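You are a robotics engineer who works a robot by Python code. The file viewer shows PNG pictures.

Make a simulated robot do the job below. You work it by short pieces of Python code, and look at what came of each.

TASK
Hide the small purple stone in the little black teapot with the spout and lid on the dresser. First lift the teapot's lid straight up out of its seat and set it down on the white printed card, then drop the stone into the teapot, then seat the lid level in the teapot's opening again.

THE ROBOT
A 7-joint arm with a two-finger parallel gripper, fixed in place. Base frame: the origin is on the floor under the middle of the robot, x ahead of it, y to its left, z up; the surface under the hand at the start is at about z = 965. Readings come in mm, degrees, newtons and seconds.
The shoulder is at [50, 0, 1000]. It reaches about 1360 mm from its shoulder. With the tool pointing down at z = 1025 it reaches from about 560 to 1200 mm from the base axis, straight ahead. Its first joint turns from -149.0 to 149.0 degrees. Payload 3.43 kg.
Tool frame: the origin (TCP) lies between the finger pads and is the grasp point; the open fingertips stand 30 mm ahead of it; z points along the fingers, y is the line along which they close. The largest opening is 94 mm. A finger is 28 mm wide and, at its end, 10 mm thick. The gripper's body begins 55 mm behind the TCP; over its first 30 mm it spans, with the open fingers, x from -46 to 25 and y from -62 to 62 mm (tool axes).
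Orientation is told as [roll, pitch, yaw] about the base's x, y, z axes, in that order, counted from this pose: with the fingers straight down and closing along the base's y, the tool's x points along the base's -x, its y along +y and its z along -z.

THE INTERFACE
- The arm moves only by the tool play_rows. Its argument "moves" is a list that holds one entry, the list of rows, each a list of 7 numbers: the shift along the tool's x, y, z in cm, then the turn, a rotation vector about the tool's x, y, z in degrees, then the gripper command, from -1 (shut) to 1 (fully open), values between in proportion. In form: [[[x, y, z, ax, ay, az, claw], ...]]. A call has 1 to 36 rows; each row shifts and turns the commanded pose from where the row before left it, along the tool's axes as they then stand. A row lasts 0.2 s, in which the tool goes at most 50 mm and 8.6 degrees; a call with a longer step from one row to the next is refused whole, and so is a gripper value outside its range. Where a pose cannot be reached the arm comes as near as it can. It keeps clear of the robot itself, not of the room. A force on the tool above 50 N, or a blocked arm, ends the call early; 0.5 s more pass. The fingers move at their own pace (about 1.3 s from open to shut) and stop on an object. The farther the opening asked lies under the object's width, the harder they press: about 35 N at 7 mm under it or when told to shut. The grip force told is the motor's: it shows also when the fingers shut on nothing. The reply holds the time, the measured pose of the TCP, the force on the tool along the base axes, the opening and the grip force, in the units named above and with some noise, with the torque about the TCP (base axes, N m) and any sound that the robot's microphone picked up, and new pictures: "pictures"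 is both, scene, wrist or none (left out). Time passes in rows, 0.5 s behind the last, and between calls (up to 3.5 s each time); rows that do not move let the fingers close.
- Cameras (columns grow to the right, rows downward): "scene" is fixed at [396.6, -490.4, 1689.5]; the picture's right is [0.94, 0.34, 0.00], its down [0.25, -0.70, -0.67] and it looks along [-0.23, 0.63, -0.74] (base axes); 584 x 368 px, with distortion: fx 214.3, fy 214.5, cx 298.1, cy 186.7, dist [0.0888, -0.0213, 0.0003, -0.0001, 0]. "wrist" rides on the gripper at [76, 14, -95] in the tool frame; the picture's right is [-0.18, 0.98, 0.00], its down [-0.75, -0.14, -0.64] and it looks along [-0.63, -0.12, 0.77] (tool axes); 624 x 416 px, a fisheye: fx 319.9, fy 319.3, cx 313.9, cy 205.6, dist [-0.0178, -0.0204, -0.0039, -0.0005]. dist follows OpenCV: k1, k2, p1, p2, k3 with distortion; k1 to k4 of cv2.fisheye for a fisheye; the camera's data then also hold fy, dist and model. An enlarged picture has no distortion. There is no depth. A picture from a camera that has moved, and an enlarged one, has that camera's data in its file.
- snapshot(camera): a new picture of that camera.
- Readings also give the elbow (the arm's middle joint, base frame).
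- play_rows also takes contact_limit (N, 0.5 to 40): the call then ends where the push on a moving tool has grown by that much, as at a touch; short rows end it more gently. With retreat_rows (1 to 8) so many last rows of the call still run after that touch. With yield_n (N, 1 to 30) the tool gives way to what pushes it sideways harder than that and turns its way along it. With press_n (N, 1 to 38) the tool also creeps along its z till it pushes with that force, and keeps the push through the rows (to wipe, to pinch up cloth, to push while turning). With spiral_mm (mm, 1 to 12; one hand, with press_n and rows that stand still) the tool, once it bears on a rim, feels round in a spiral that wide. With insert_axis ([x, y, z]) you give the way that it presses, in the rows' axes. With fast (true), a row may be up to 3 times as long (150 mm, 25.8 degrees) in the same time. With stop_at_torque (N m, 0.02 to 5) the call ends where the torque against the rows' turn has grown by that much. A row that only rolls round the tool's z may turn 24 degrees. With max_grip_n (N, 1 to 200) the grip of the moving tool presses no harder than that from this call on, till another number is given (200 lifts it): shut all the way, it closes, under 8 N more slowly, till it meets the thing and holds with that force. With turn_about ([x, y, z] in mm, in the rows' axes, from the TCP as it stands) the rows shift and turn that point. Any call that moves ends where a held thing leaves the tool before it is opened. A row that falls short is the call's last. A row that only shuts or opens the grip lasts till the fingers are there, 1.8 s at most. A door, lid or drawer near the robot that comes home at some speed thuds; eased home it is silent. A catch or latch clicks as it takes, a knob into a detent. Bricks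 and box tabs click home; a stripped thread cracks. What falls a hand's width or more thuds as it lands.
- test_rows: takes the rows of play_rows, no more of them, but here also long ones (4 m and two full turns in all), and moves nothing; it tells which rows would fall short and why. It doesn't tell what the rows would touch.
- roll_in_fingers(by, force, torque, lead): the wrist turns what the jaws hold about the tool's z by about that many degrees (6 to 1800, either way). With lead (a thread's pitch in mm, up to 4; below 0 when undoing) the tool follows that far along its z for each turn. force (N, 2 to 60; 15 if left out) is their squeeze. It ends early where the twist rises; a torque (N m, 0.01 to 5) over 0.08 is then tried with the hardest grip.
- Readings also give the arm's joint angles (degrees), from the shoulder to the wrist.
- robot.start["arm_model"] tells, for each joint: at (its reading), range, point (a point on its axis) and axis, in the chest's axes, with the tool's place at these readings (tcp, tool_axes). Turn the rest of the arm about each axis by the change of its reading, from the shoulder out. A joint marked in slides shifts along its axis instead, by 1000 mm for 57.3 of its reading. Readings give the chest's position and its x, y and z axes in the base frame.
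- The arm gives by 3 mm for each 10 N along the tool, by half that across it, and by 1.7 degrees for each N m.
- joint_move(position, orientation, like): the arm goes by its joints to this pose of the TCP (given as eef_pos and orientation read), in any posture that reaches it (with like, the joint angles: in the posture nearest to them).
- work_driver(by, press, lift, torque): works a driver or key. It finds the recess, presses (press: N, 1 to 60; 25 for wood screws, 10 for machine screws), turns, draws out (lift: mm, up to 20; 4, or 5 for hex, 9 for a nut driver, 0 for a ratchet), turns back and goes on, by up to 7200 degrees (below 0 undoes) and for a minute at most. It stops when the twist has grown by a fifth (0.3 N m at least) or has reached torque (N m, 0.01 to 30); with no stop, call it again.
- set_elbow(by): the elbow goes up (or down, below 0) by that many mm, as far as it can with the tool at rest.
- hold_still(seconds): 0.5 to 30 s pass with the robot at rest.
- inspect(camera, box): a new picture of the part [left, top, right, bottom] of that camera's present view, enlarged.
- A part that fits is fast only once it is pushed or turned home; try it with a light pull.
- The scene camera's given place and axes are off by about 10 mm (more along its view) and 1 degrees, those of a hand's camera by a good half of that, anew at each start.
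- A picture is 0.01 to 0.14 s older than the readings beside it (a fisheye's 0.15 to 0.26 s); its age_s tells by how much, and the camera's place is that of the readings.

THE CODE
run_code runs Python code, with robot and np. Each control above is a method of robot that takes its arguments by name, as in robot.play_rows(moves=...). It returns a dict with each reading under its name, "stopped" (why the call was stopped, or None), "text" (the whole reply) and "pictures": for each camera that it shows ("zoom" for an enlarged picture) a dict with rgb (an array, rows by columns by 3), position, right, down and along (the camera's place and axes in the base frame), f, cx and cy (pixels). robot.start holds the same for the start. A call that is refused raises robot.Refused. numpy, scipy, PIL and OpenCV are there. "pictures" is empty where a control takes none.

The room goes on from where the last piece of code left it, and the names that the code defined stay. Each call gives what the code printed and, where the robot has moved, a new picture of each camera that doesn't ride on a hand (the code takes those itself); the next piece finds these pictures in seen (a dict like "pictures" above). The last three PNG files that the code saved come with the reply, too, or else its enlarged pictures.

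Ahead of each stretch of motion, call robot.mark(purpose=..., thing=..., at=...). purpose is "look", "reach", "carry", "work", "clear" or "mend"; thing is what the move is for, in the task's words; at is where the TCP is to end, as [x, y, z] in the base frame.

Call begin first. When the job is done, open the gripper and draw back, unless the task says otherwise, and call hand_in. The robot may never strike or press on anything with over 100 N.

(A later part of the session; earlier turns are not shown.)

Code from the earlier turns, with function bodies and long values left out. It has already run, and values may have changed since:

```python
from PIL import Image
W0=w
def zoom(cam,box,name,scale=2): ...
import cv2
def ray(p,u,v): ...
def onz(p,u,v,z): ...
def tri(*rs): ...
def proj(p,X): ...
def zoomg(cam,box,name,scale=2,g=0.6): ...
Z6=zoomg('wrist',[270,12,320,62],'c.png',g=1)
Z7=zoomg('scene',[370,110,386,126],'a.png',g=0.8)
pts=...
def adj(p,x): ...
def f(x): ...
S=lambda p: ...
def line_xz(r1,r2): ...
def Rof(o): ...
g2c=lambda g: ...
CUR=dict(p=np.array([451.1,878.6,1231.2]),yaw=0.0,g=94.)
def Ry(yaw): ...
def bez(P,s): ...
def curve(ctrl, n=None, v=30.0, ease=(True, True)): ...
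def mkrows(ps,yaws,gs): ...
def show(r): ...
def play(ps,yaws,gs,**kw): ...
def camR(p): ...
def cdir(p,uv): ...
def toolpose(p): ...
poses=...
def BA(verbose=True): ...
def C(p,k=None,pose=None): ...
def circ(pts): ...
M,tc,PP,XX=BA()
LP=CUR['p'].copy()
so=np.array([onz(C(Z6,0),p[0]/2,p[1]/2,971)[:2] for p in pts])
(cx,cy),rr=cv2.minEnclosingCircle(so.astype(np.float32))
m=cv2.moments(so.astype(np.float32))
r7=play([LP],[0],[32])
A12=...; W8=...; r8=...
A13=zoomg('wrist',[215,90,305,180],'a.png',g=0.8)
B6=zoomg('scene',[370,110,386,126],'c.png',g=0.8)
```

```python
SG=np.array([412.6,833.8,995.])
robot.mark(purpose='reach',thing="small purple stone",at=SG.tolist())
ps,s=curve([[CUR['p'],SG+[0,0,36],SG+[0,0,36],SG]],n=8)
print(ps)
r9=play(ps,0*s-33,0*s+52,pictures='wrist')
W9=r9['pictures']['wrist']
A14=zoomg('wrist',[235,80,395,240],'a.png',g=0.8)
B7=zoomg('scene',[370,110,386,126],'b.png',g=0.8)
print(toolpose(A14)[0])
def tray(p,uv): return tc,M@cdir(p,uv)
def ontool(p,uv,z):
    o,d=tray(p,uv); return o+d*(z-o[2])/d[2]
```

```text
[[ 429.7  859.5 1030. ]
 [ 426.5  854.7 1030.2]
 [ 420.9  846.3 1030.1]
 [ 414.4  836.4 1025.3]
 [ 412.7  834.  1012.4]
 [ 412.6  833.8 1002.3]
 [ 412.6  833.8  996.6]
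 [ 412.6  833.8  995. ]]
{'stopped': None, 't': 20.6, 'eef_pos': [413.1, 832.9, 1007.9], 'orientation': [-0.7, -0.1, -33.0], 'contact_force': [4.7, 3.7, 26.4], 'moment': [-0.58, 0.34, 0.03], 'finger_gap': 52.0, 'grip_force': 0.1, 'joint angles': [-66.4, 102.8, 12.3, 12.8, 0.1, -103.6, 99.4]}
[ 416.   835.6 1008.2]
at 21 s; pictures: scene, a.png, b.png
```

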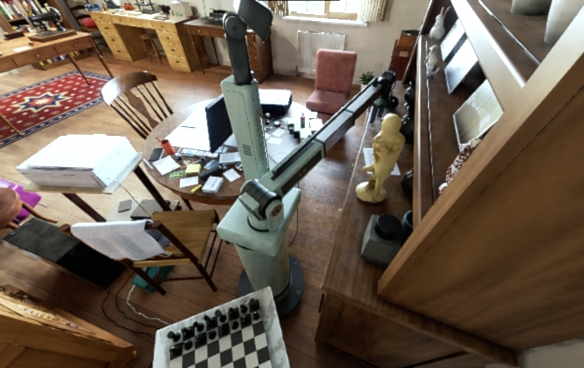

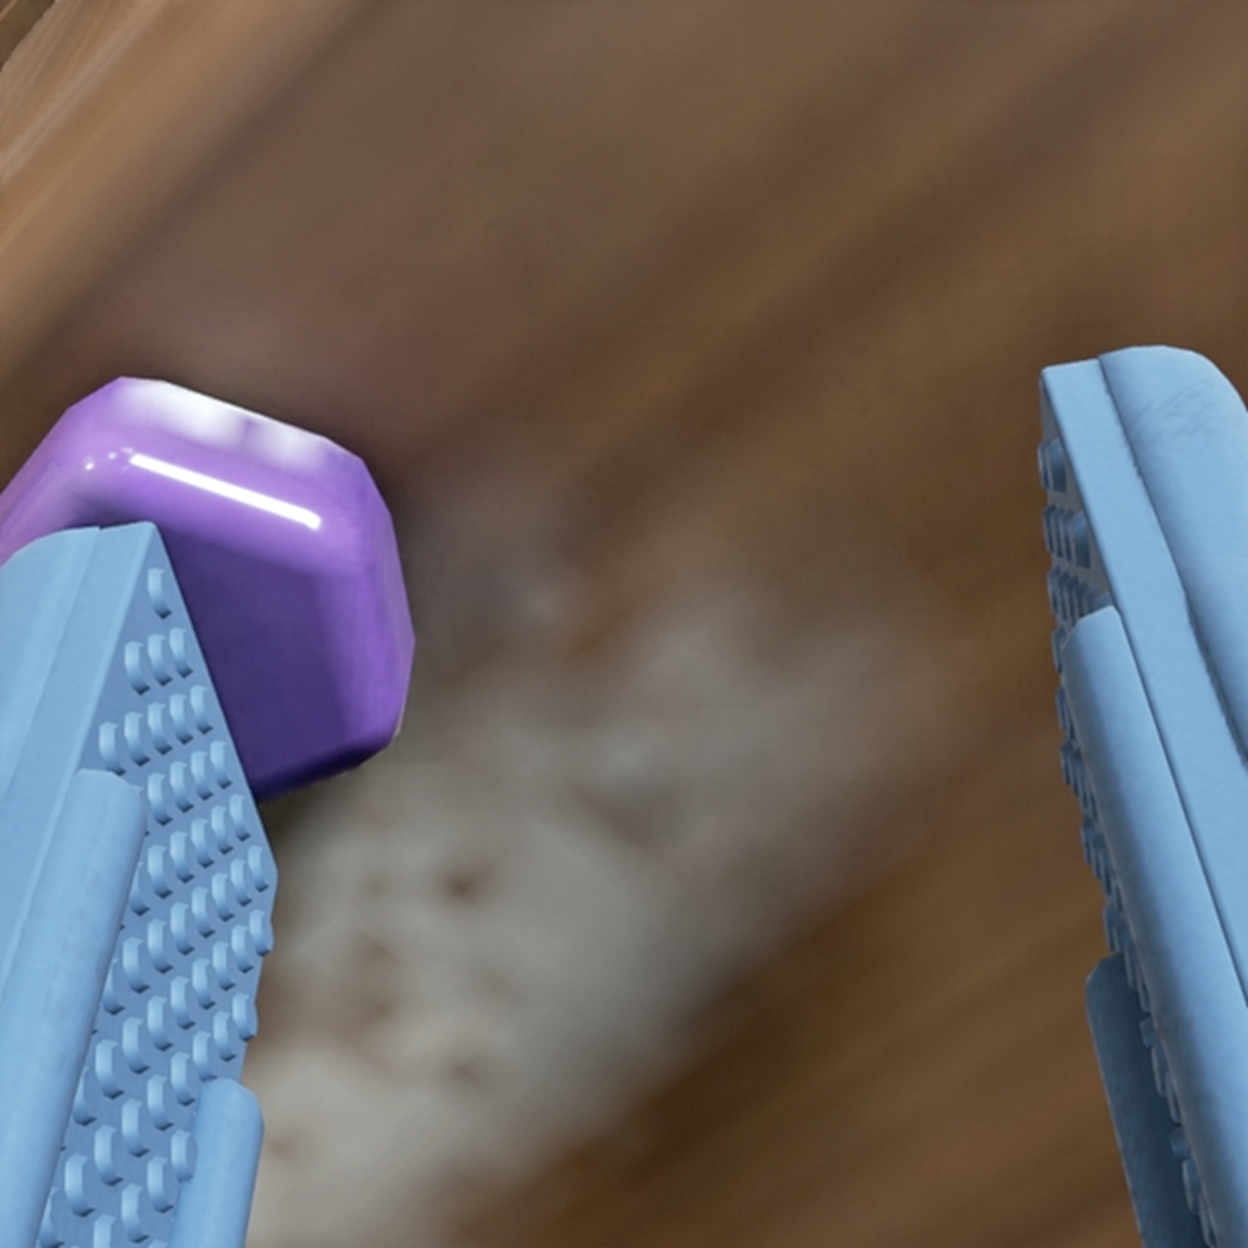

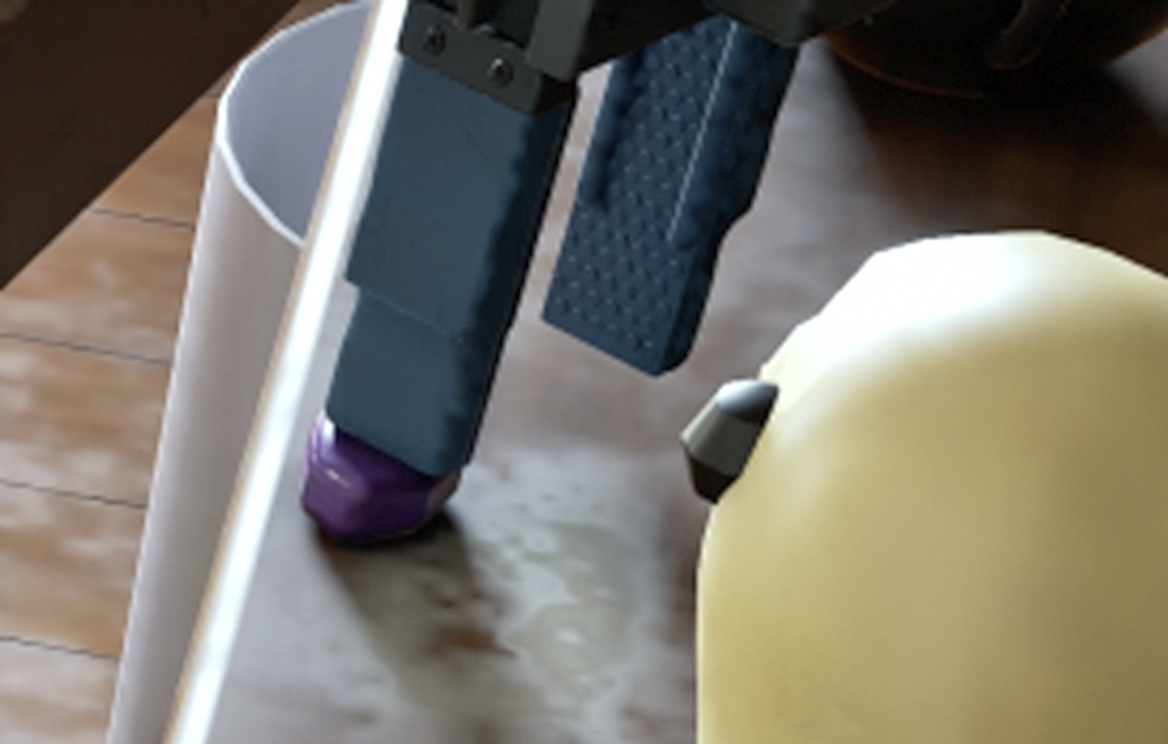

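```python
print('scene stone top: start',onz(S(Z7),612/2,340/2,979),' t18.6',onz(S(B6),410/2,430/2,979))
print('scene stone bottom corner: start',onz(S(Z7),592/2,445/2,965),' t18.6',onz(S(B6),375/2,538/2,965),' now',onz(S(B7),350/2,546/2,965))
for nm,B,pp in(('B6',B6,np.array(r8['eef_pos'])),('B7',B7,np.array(r9['eef_pos']))):
    print(nm,2*proj(S(B),[pp+Ry(-33)@np.array([x,26,30]) for x in(14,-14)]))
print('A13',[onz(C(A13,pose=poses[8]),u/2,v/2,976.3) for u,v in[(486,490),(835,570),(922,840)]])
print('A14',[onz(C(A14),u/2,v/2,977) for u,v in[(313,580),(345,735)]], toolpose(A14)[0])
print('stain W0',onz(C(W0,0),435/2,100/2,961.5),'A14',onz(C(A14),460/2,883/2,961.5))
print('edge W0',onz(C(W0,0),400/2,20/2,961.5),'W8',onz(C(W8,pose=poses[8]),440/2,130/2,961.5),onz(C(W8,pose=poses[8]),300/2,305/2,961.5))
w=robot.snapshot(camera='wrist')['pictures']['wrist'];W9b=w
Image.fromarray(w['rgb']).resize((1248,832),Image.LANCZOS).save('a.png')
A15=zoomg('wrist',[185,70,335,220],'b.png',g=0.8)
B8=zoomg('scene',[370,110,386,126],'c.png',g=0.8)
```

```text
scene stone top: start [430.2 863.  979. ]  t18.6 [398.3 817.  979. ]
scene stone bottom corner: start [431.6 848.7 965. ]  t18.6 [397.1 801.4 965. ]  now [393.1 797.  965. ]
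B6 [[682.5 173. ]
 [802.8 231.7]]
B7 [[531.1 333.9]
 [649.5 394.3]]
A13 [array([401.8, 841.2, 976.3]), array([413.7, 848.7, 976.3]), array([424.4, 842.2, 976.3])]
A14 [array([399.6, 823.4, 977. ]), array([408.8, 816.2, 977. ])] [ 416.   835.6 1008.2]
stain W0 [424.5 770.5 961.5] A14 [430.1 803.7 961.5]
edge W0 [369.9 763.6 961.5] W8 [370.7 849.8 961.5] [369.5 773.1 961.5]
at 21 s; pictures: a.png, b.png, c.png
```

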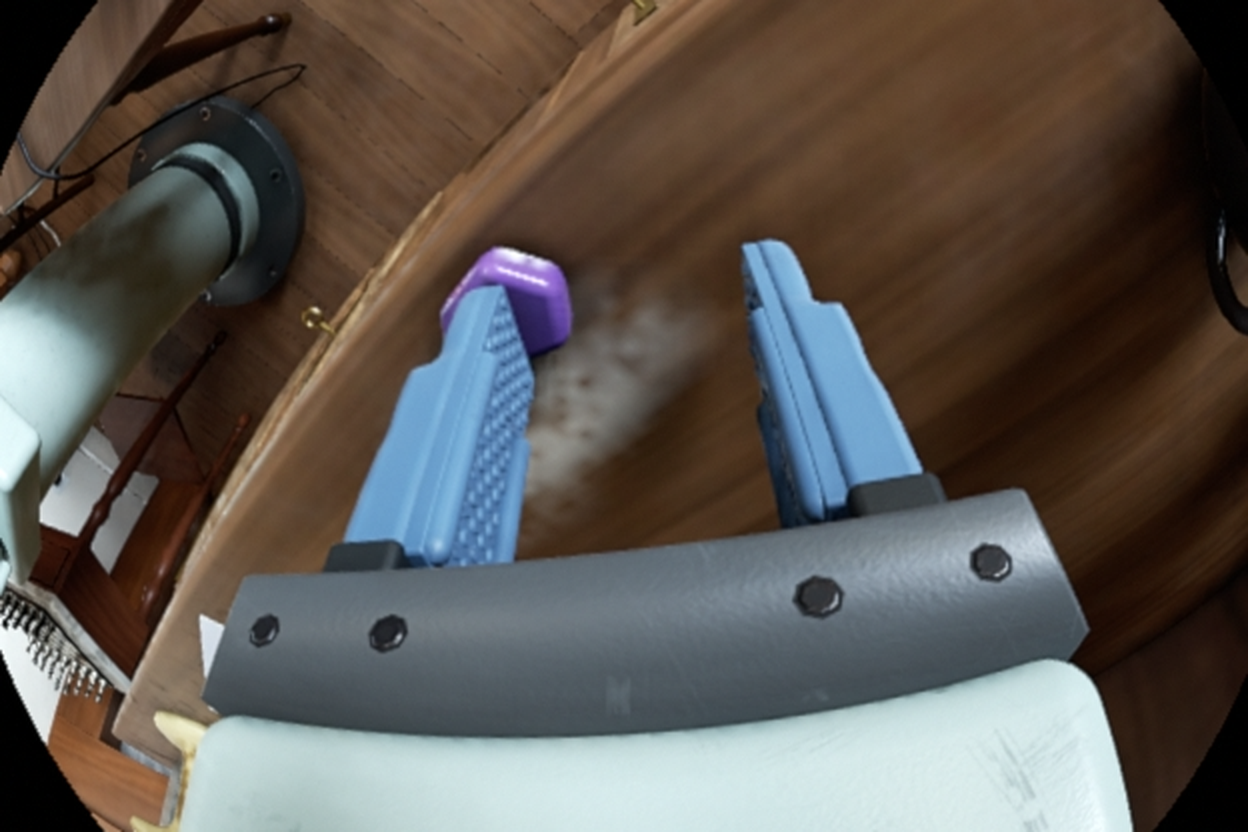

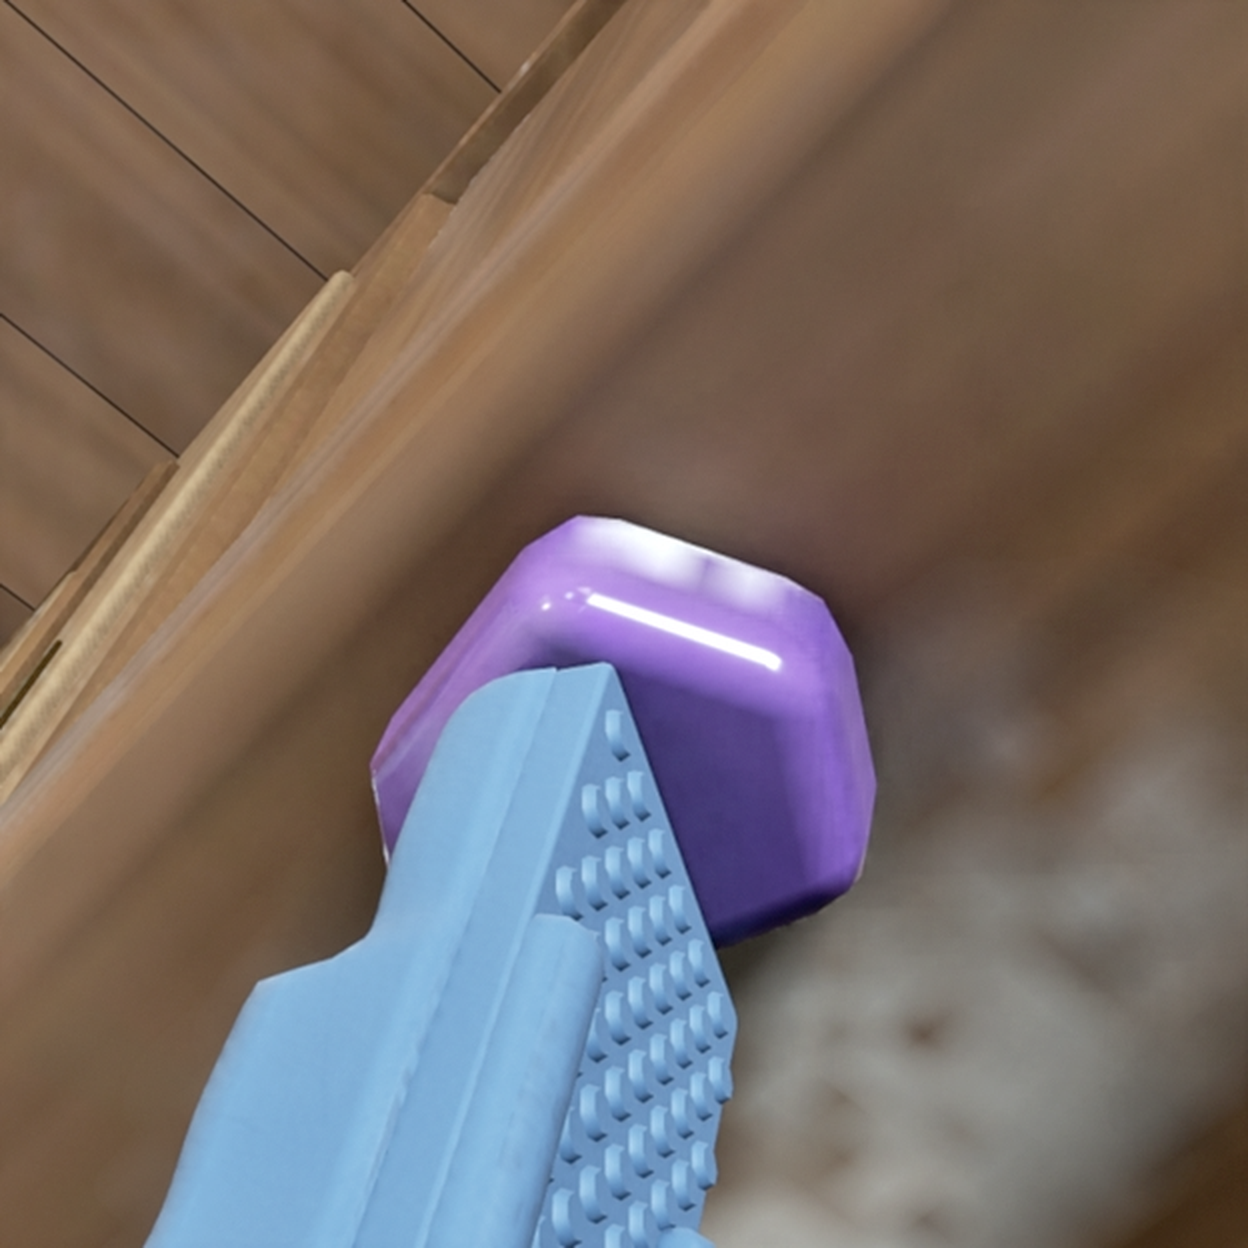

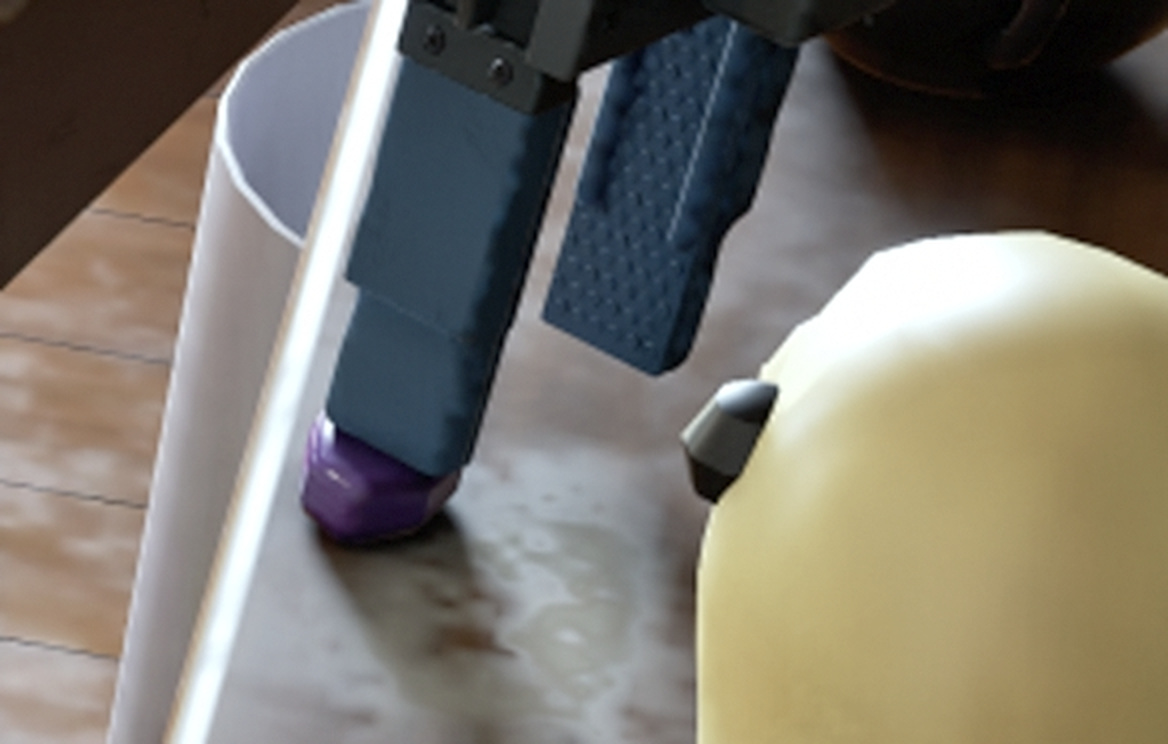

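```python
robot.mark(purpose='mend',thing="small purple stone",at=[395,808.5,995])
p0=CUR['p'].copy()
ps=[p0+[0,0,6],p0+[0,0,14],p0+[0,0,21],p0+[-1.5,-2,26],p0+[-6,-8.5,28.5],p0+[-12,-17,28.5],p0+[-16,-23,27],np.array([395,808.5,1020.])]
yaws=[-33,-33,-33,-33.5,-35.5,-38,-39.5,-40]
r10=play(ps,yaws,[52]*8,pictures='wrist')
W10=r10['pictures']['wrist']
A16=zoomg('wrist',[235,70,395,230],'a.png',g=0.8)
B9=zoomg('scene',[370,110,386,126],'b.png',g=0.8)
print(toolpose(A16)[0])
```

```text
{'stopped': None, 't': 22.6, 'eef_pos': [397.0, 809.1, 1021.0], 'orientation': [0.0, 0.0, -39.9], 'contact_force': [0.5, -0.1, 0.1], 'moment': [0.04, 0.0, -0.01], 'finger_gap': 52.9, 'grip_force': 0.1, 'joint angles': [-66.8, 104.1, 11.5, 11.9, 0.1, -104.1, 106.7]}
[ 397.1  810.3 1020.3]
at 23 s; pictures: scene, a.png, b.png
```

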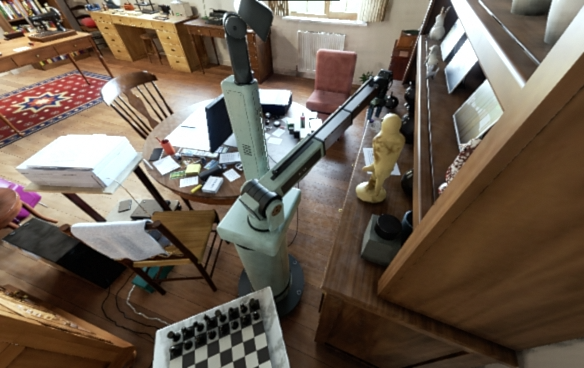

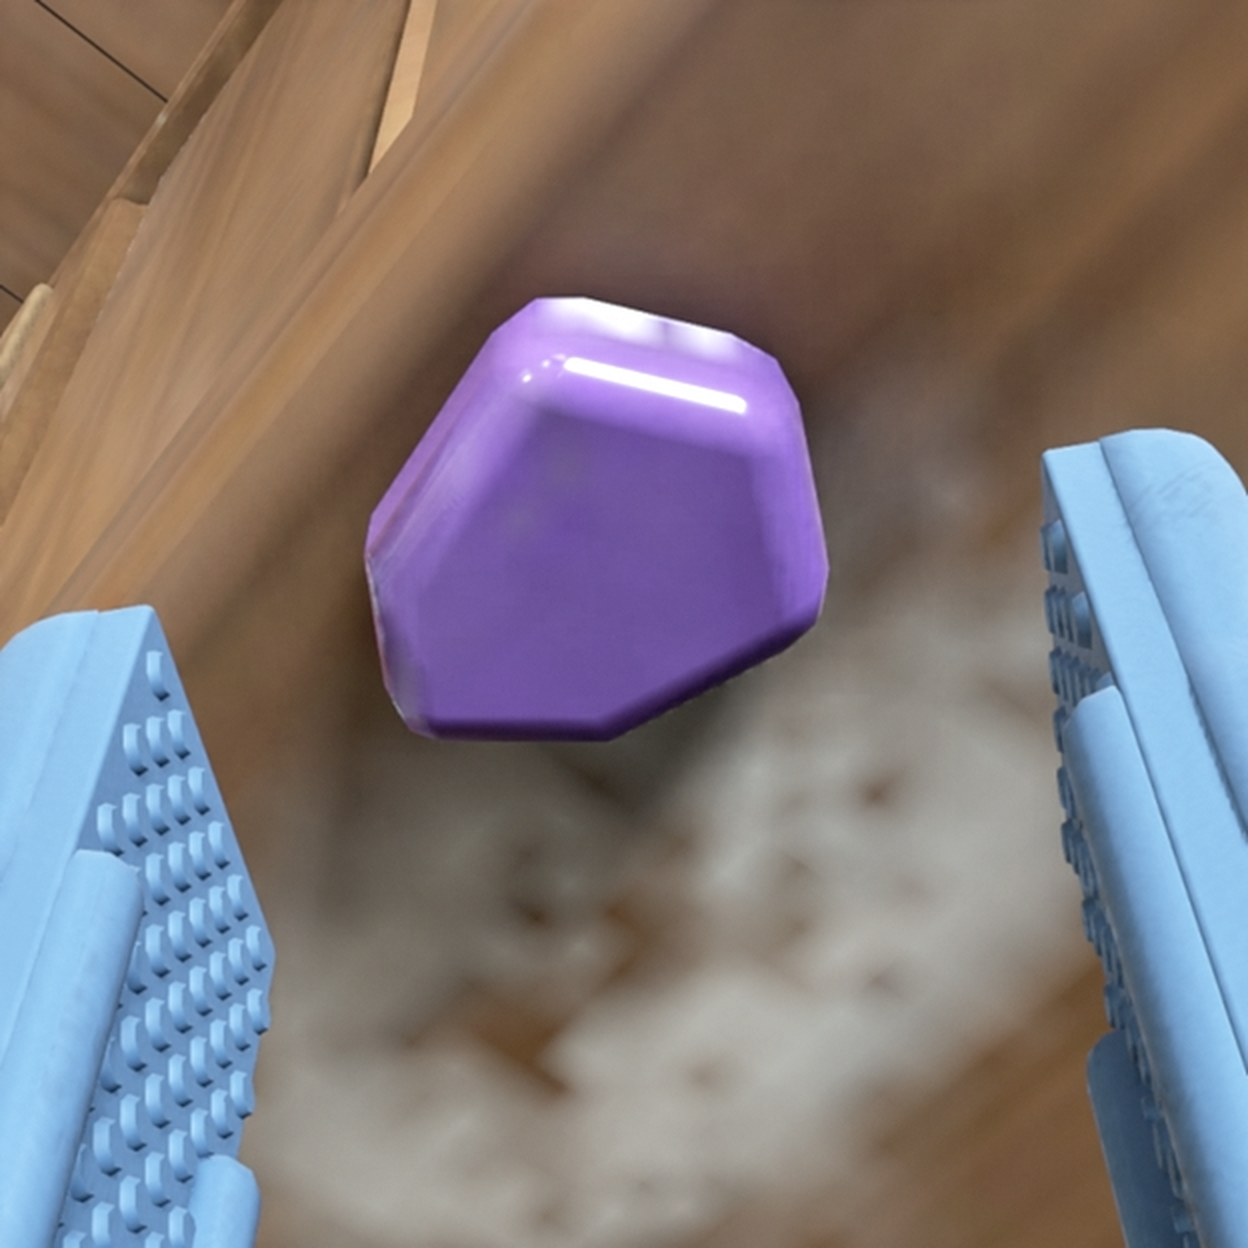

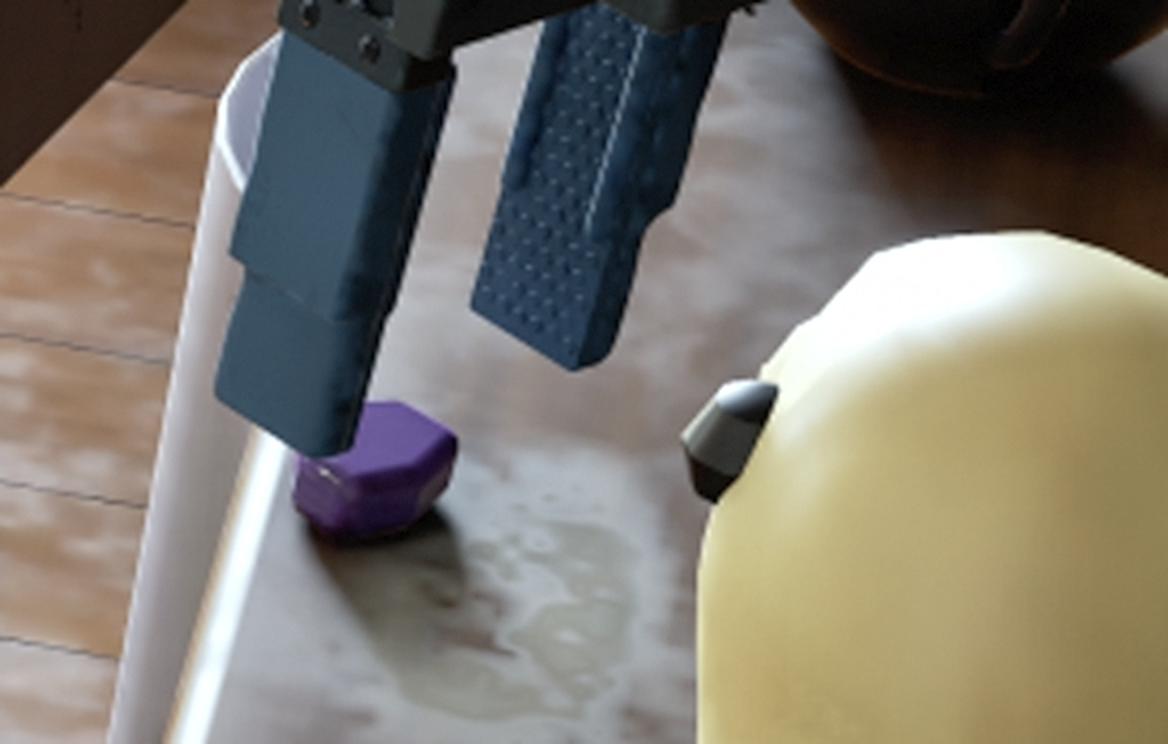

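```python
uvs=[(533,403),(752,456),(783,614),(601,718),(428,718)]
ref=np.array([XX['s%d'%i][:2] for i in range(1,6)])
pose10=(np.array([396.7,809.5,1020.4]),Ry(-40))
def fit2(a,b):
    ca,cb=a.mean(0),b.mean(0);za=(a-ca)@[1,1j];zb=(b-cb)@[1,1j];k=(za.conj()@zb)/(za.conj()@za)
    return ca,cb,k
for z in (976.3,978):
    q=np.array([onz(C(A16,pose=pose10),u/2,v/2,z)[:2] for u,v in uvs])
    ca,cb,k=fit2(ref,q); c=(np.array([cx,cy])-ca)@[1,1j]*k/abs(k); c=cb+[c.real,c.imag]
    print(z,'scale',abs(k),'turn',np.degrees(np.angle(k)),'centre',c)
A17=zoomg('wrist',[235,70,395,230],'a.png',g=0.8,scale=1)
B10=zoomg('scene',[370,110,386,126],'b.png',g=0.8,scale=1)
print(np.abs(A17['rgb'].astype(int)-A16['rgb']).mean(),np.abs(B10['rgb'].astype(int)-B9['rgb']).mean())
```

```text
976.3 scale 1.0215669318523284 turn -6.3204816638619175 centre [392.9 809.2]
978 scale 1.0091075664166993 turn -6.320481663861882 centre [392.4 809.8]
13.604319047227701 0.8337322629744194
at 23 s; pictures: a.png, b.png
```

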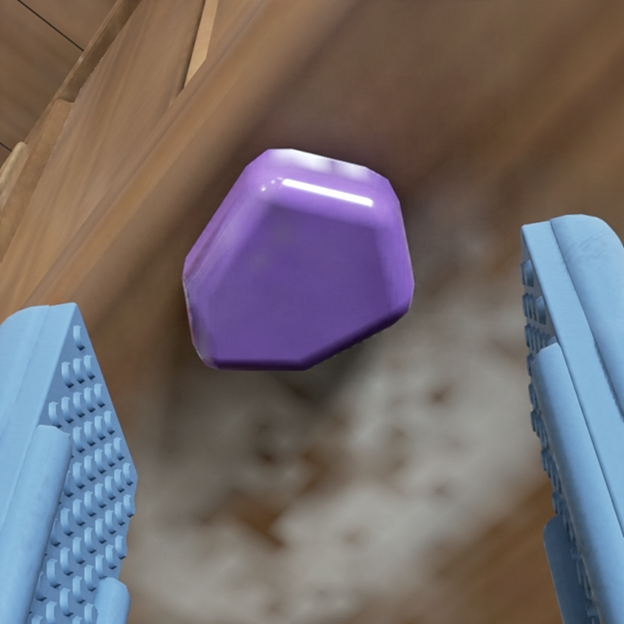

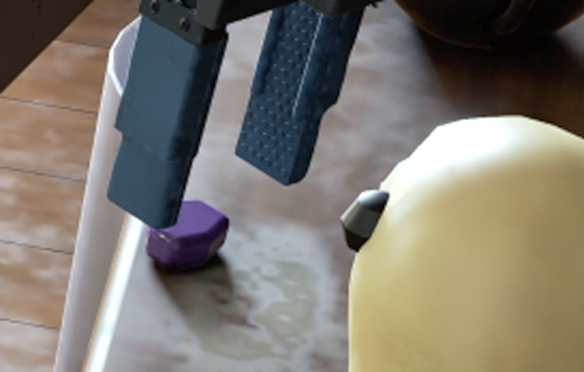

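```python
SG=np.array([391.4,808.7,996.])
ps,s=curve([[CUR['p'],SG+[0,0,17],SG]],n=6)
r11=play(ps,0*s-40,0*s+52,contact_limit=5,pictures='wrist')
A18=zoomg('wrist',[235,80,395,240],'a.png',g=0.8)
B11=zoomg('scene',[370,110,386,126],'b.png',g=0.8)
print(toolpose(A18)[0])
```

```text
{'stopped': None, 't': 24.4, 'eef_pos': [389.0, 809.8, 996.0], 'orientation': [-0.2, 0.0, -39.7], 'contact_force': [0.0, -0.7, -0.1], 'moment': [0.0, -0.01, -0.01], 'finger_gap': 52.9, 'grip_force': 0.0, 'joint angles': [-67.2, 102.6, 11.3, 11.7, 0.1, -102.6, 107.0]}
[392.  809.6 994.9]
at 24 s; pictures: scene, a.png, b.png
```

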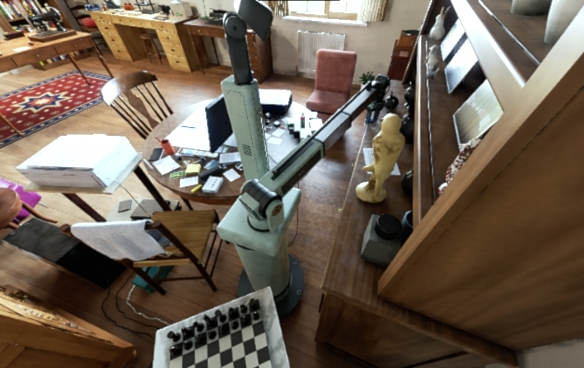

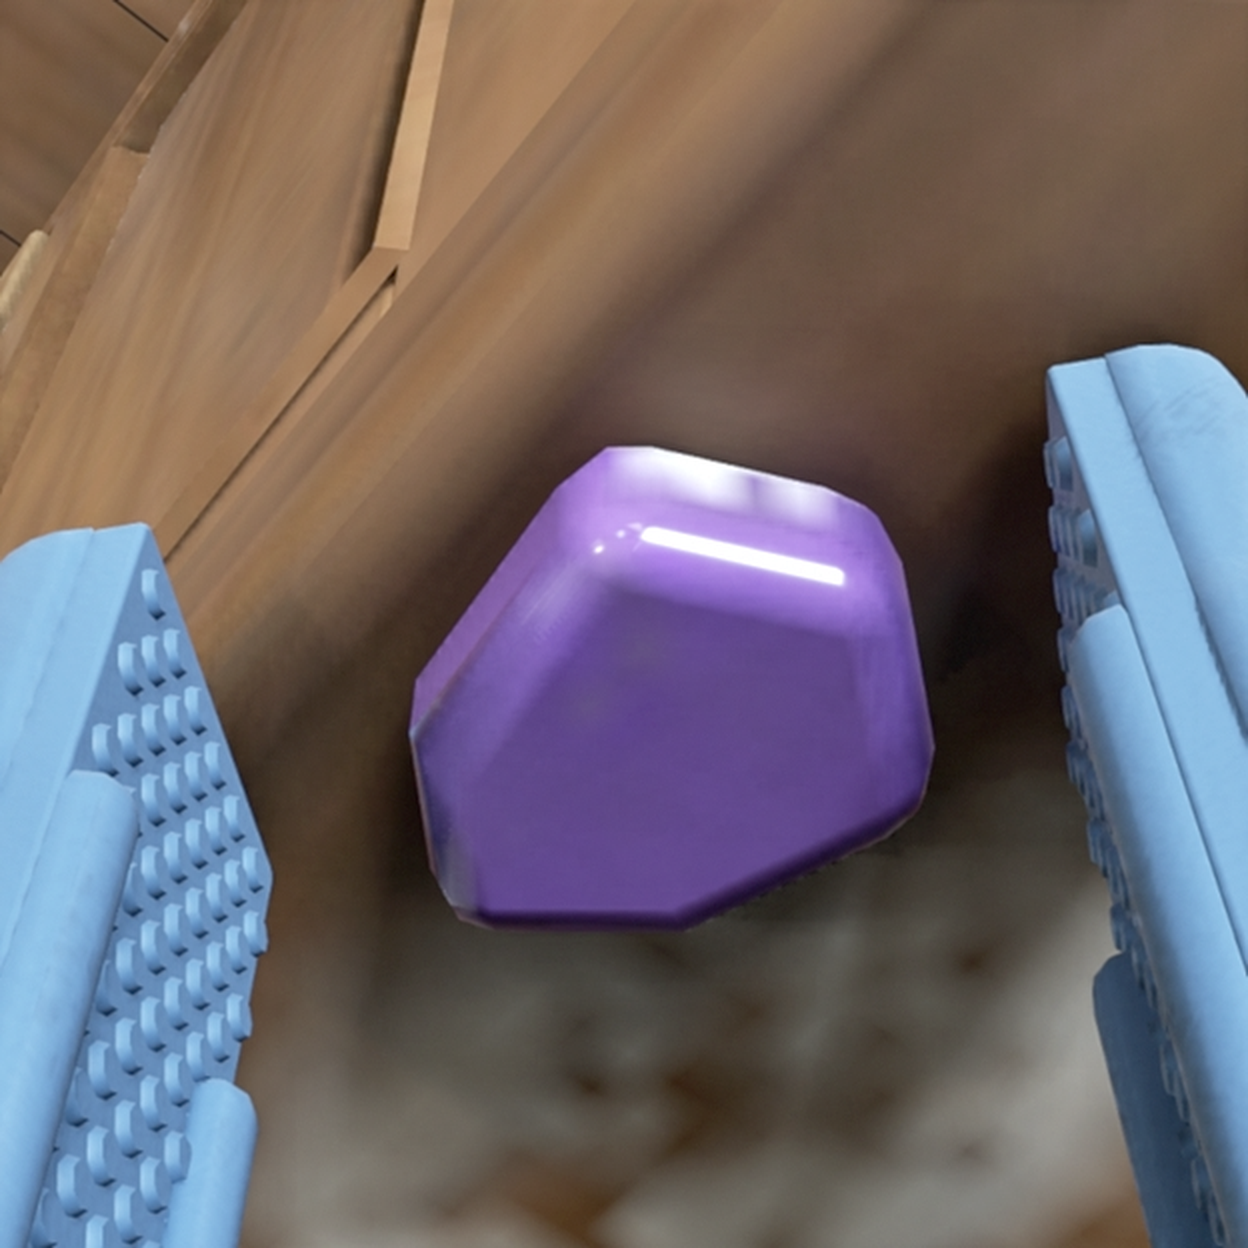

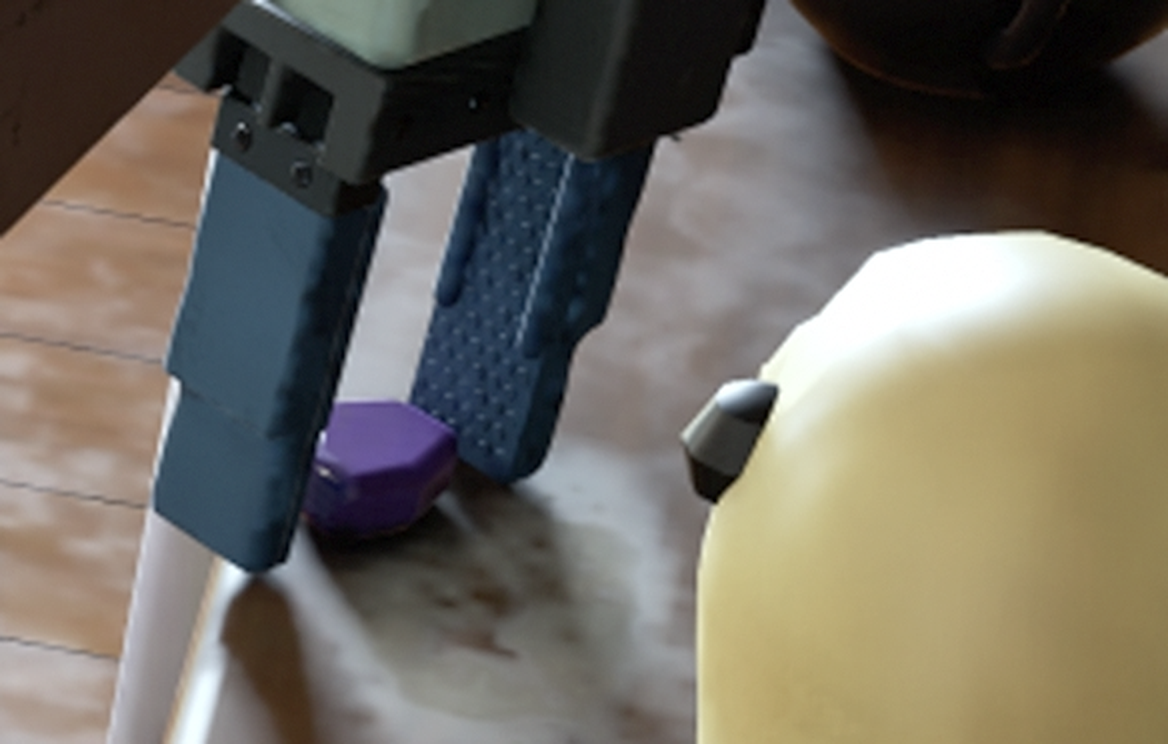

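```python
SG2=SG+Ry(-40)[:,1]*1.5
robot.mark(purpose='reach',thing="small purple stone",at=SG2.tolist())
r12=play([SG2]*5,[-40]*5,[0]*5,pictures='wrist')
A19=zoomg('wrist',[235,80,395,240],'a.png',g=0.8)
B12=zoomg('scene',[370,85,410,125],'b.png',g=0.7)
```

```text
{'stopped': None, 't': 25.8, 'eef_pos': [392.7, 811.4, 996.6], 'orientation': [-0.2, 0.0, -39.7], 'contact_force': [0.0, 0.0, -0.3], 'moment': [0.02, -0.02, -0.03], 'finger_gap': 32.0, 'grip_force': 13.8, 'joint angles': [-67.1, 102.5, 11.3, 11.7, 0.1, -102.6, 106.9]}
at 26 s; pictures: scene, a.png, b.png
```

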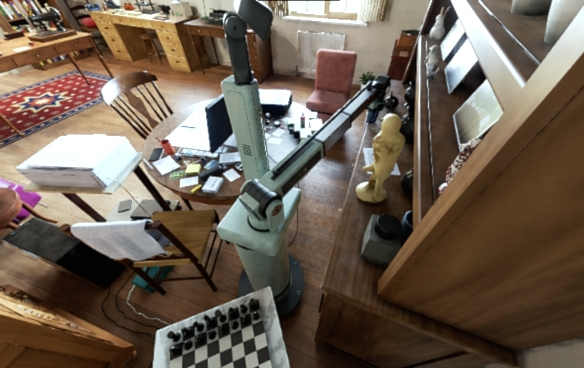

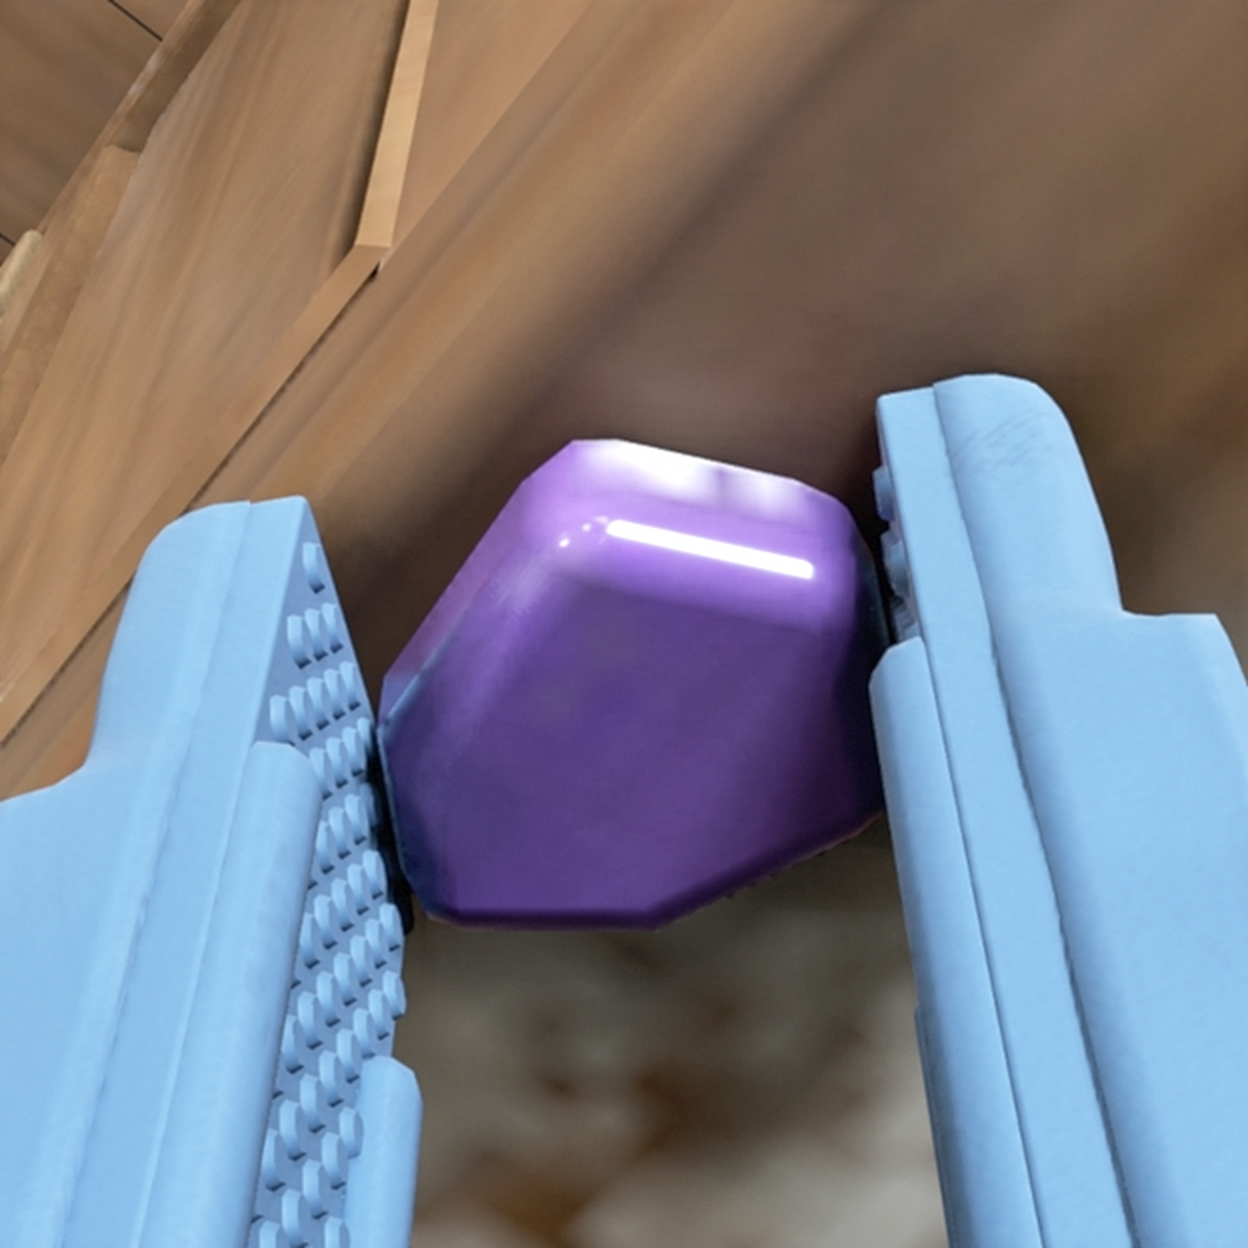

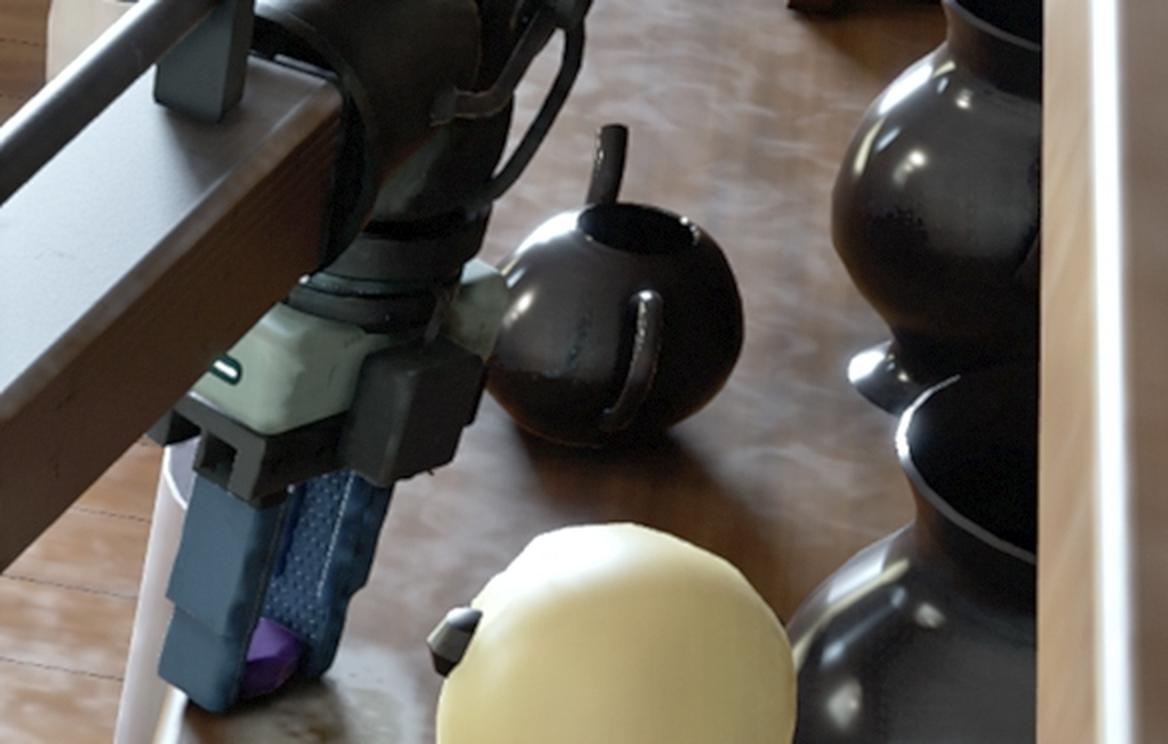

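```python
robot.mark(purpose='carry',thing="small purple stone",at=[483,1033,1064])
T=np.array([482.5,1033,1096.])
p0=CUR['p'].copy()
ps,s=curve([[p0,p0+[0,0,115],[465,985,1145],T]],n=14)
w=np.clip((s-0.05)/0.75,0,1);w=w*w*(3-2*w)
print(np.c_[ps,-40+40*w])
tt=robot.test_rows(moves=[mkrows(ps,-40+40*w,0*s)])['text'];print(tt)
if tt.startswith('every row'):
    r13=play(ps,-40+40*w,0*s,pictures='wrist')
    A20=zoomg('wrist',[225,50,405,230],'a.png',g=0.55)
    B13=zoomg('scene',[380,80,410,110],'b.png',g=0.6)
    print(toolpose(A20)[0])
```

```text
[[ 392.4  809.9  999.3  -40. ]
 [ 392.8  810.9 1011.1  -40. ]
 [ 394.9  815.9 1031.2  -39.1]
 [ 400.   828.4 1055.1  -35.5]
 [ 408.   847.7 1076.5  -29.3]
 [ 417.5  870.9 1092.9  -21.8]
 [ 427.9  896.3 1104.9  -14.1]
 [ 438.9  923.  1113.    -7.2]
 [ 450.   950.5 1117.2   -2.1]
 [ 461.2  978.3 1117.2   -0. ]
 [ 471.2 1003.5 1112.6    0. ]
 [ 478.2 1021.5 1104.9    0. ]
 [ 481.6 1030.7 1098.2    0. ]
 [ 482.5 1033.  1096.     0. ]]
every row is in reach
{'stopped': None, 't': 28.9, 'eef_pos': [482.7, 1033.7, 1097.0], 'orientation': [0.2, 0.1, -0.2], 'contact_force': [0.1, 0.2, -0.6], 'moment': [-0.01, 0.02, 0.02], 'finger_gap': 31.8, 'grip_force': 19.9, 'joint angles': [-67.3, 104.9, 18.7, 19.1, 0.2, -104.7, 67.5]}
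[ 481.5 1033.5 1096.7]
at 29 s; pictures: scene, a.png, b.png
```

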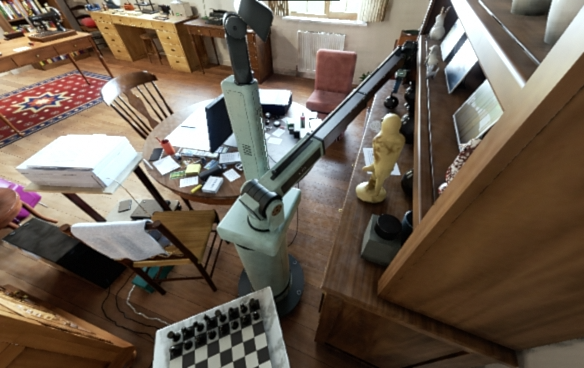

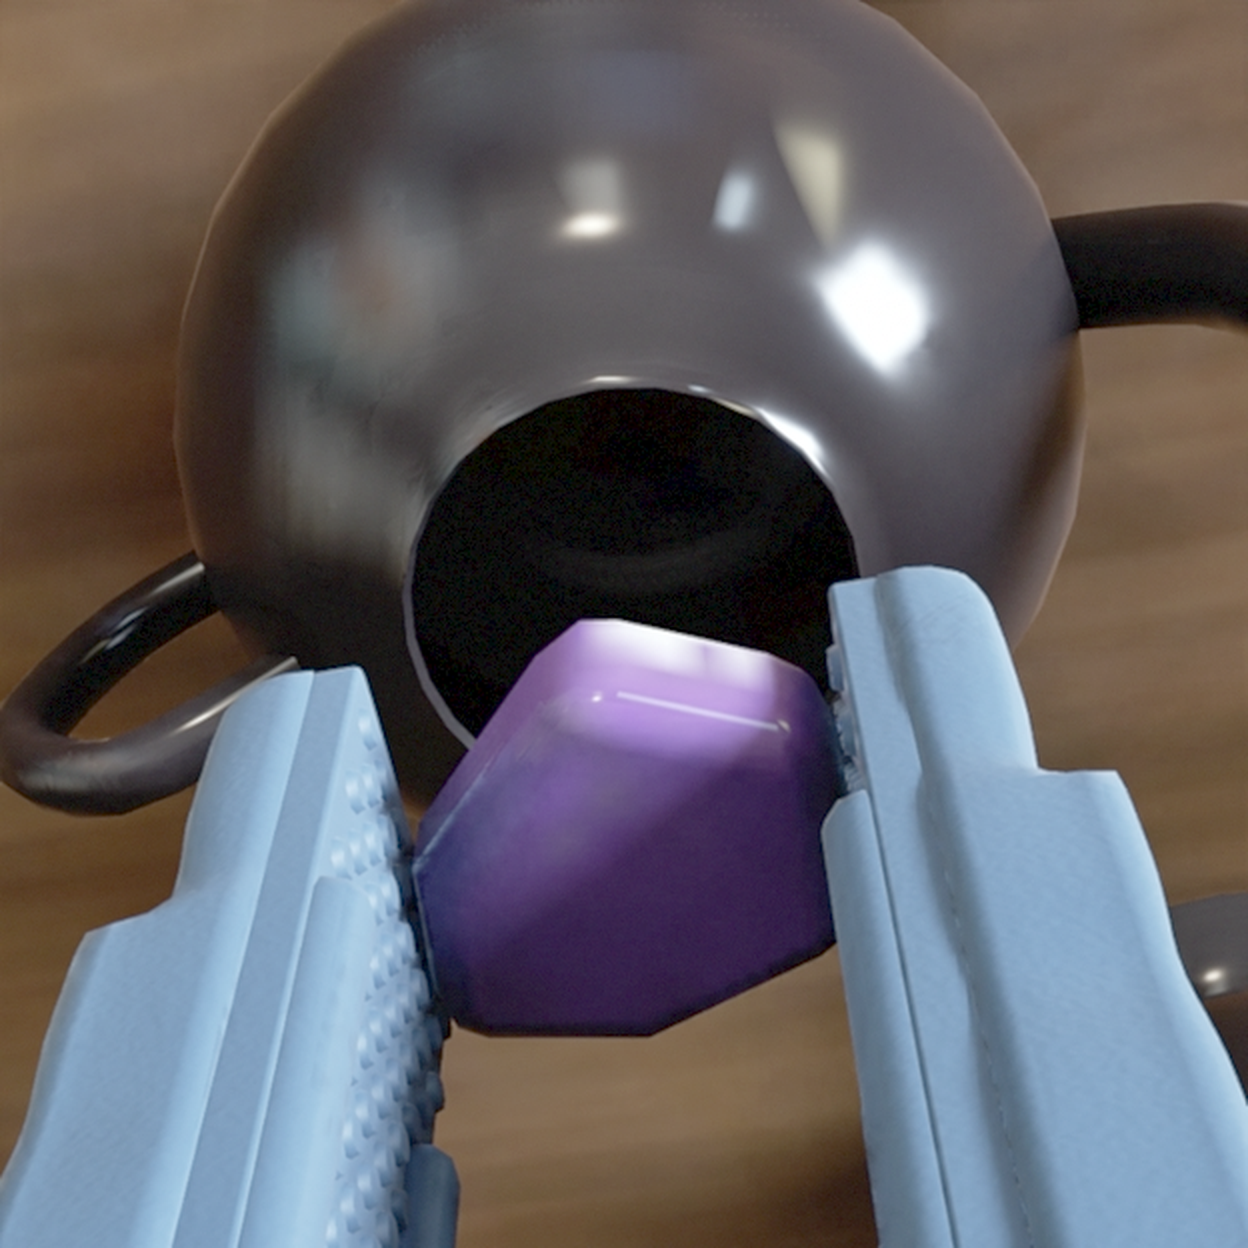

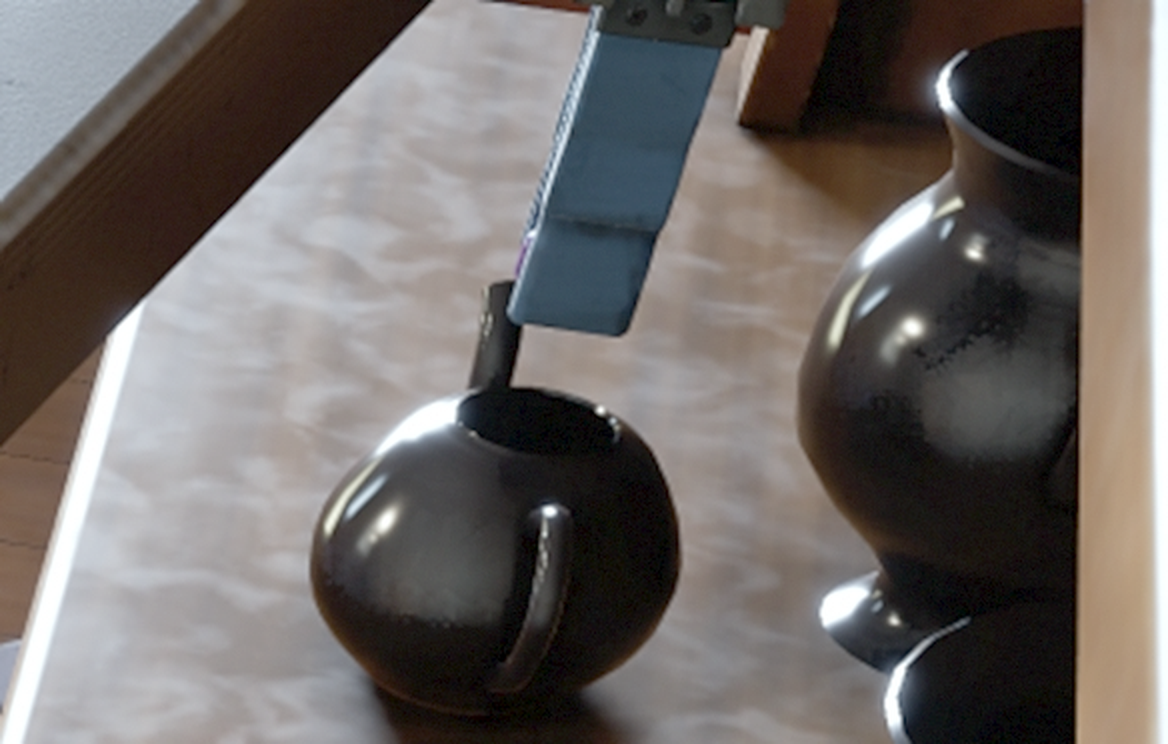

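```python
op2=[(413,574),(425,520),(456,468),(502,425),(560,399),(622,388),(688,392),(750,417),(797,450),(835,497),(856,560),(415,630),(435,682),(470,728)]
for z in (63,65,67): print(z,circ([ontool(A20,uv,z) for uv in op2]))
uv5=[(575,588),(815,633),(845,822),(643,912),(445,910)]
reft=ref*[-1,1]
for z in (17,18.5,20):
    q=np.array([ontool(A19,uv,z)[:2] for uv in uv5])
    ca,cb,k=fit2(reft,q); c=(np.array([-cx,cy])-ca)@[1,1j]*k/abs(k); c=cb+[c.real,c.imag]
    print(z,'scale',abs(k),'centre',c)
B14=zoomg('scene',[380,80,410,110],'b.png',g=0.6,scale=1)
```

```text
63 (array([-1.2,  0.6]), np.float64(19.358750522075436))
65 (array([-2.2,  0.4]), np.float64(19.603354899953427))
67 (array([-3.2,  0.3]), np.float64(19.847959277831418))
17 scale 1.0051323866156034 centre [-1.3 -0.8]
18.5 scale 1.0185596678322222 centre [-2.3 -1. ]
20 scale 1.031986949048841 centre [-3.3 -1.1]
at 29 s; pictures: b.png
```

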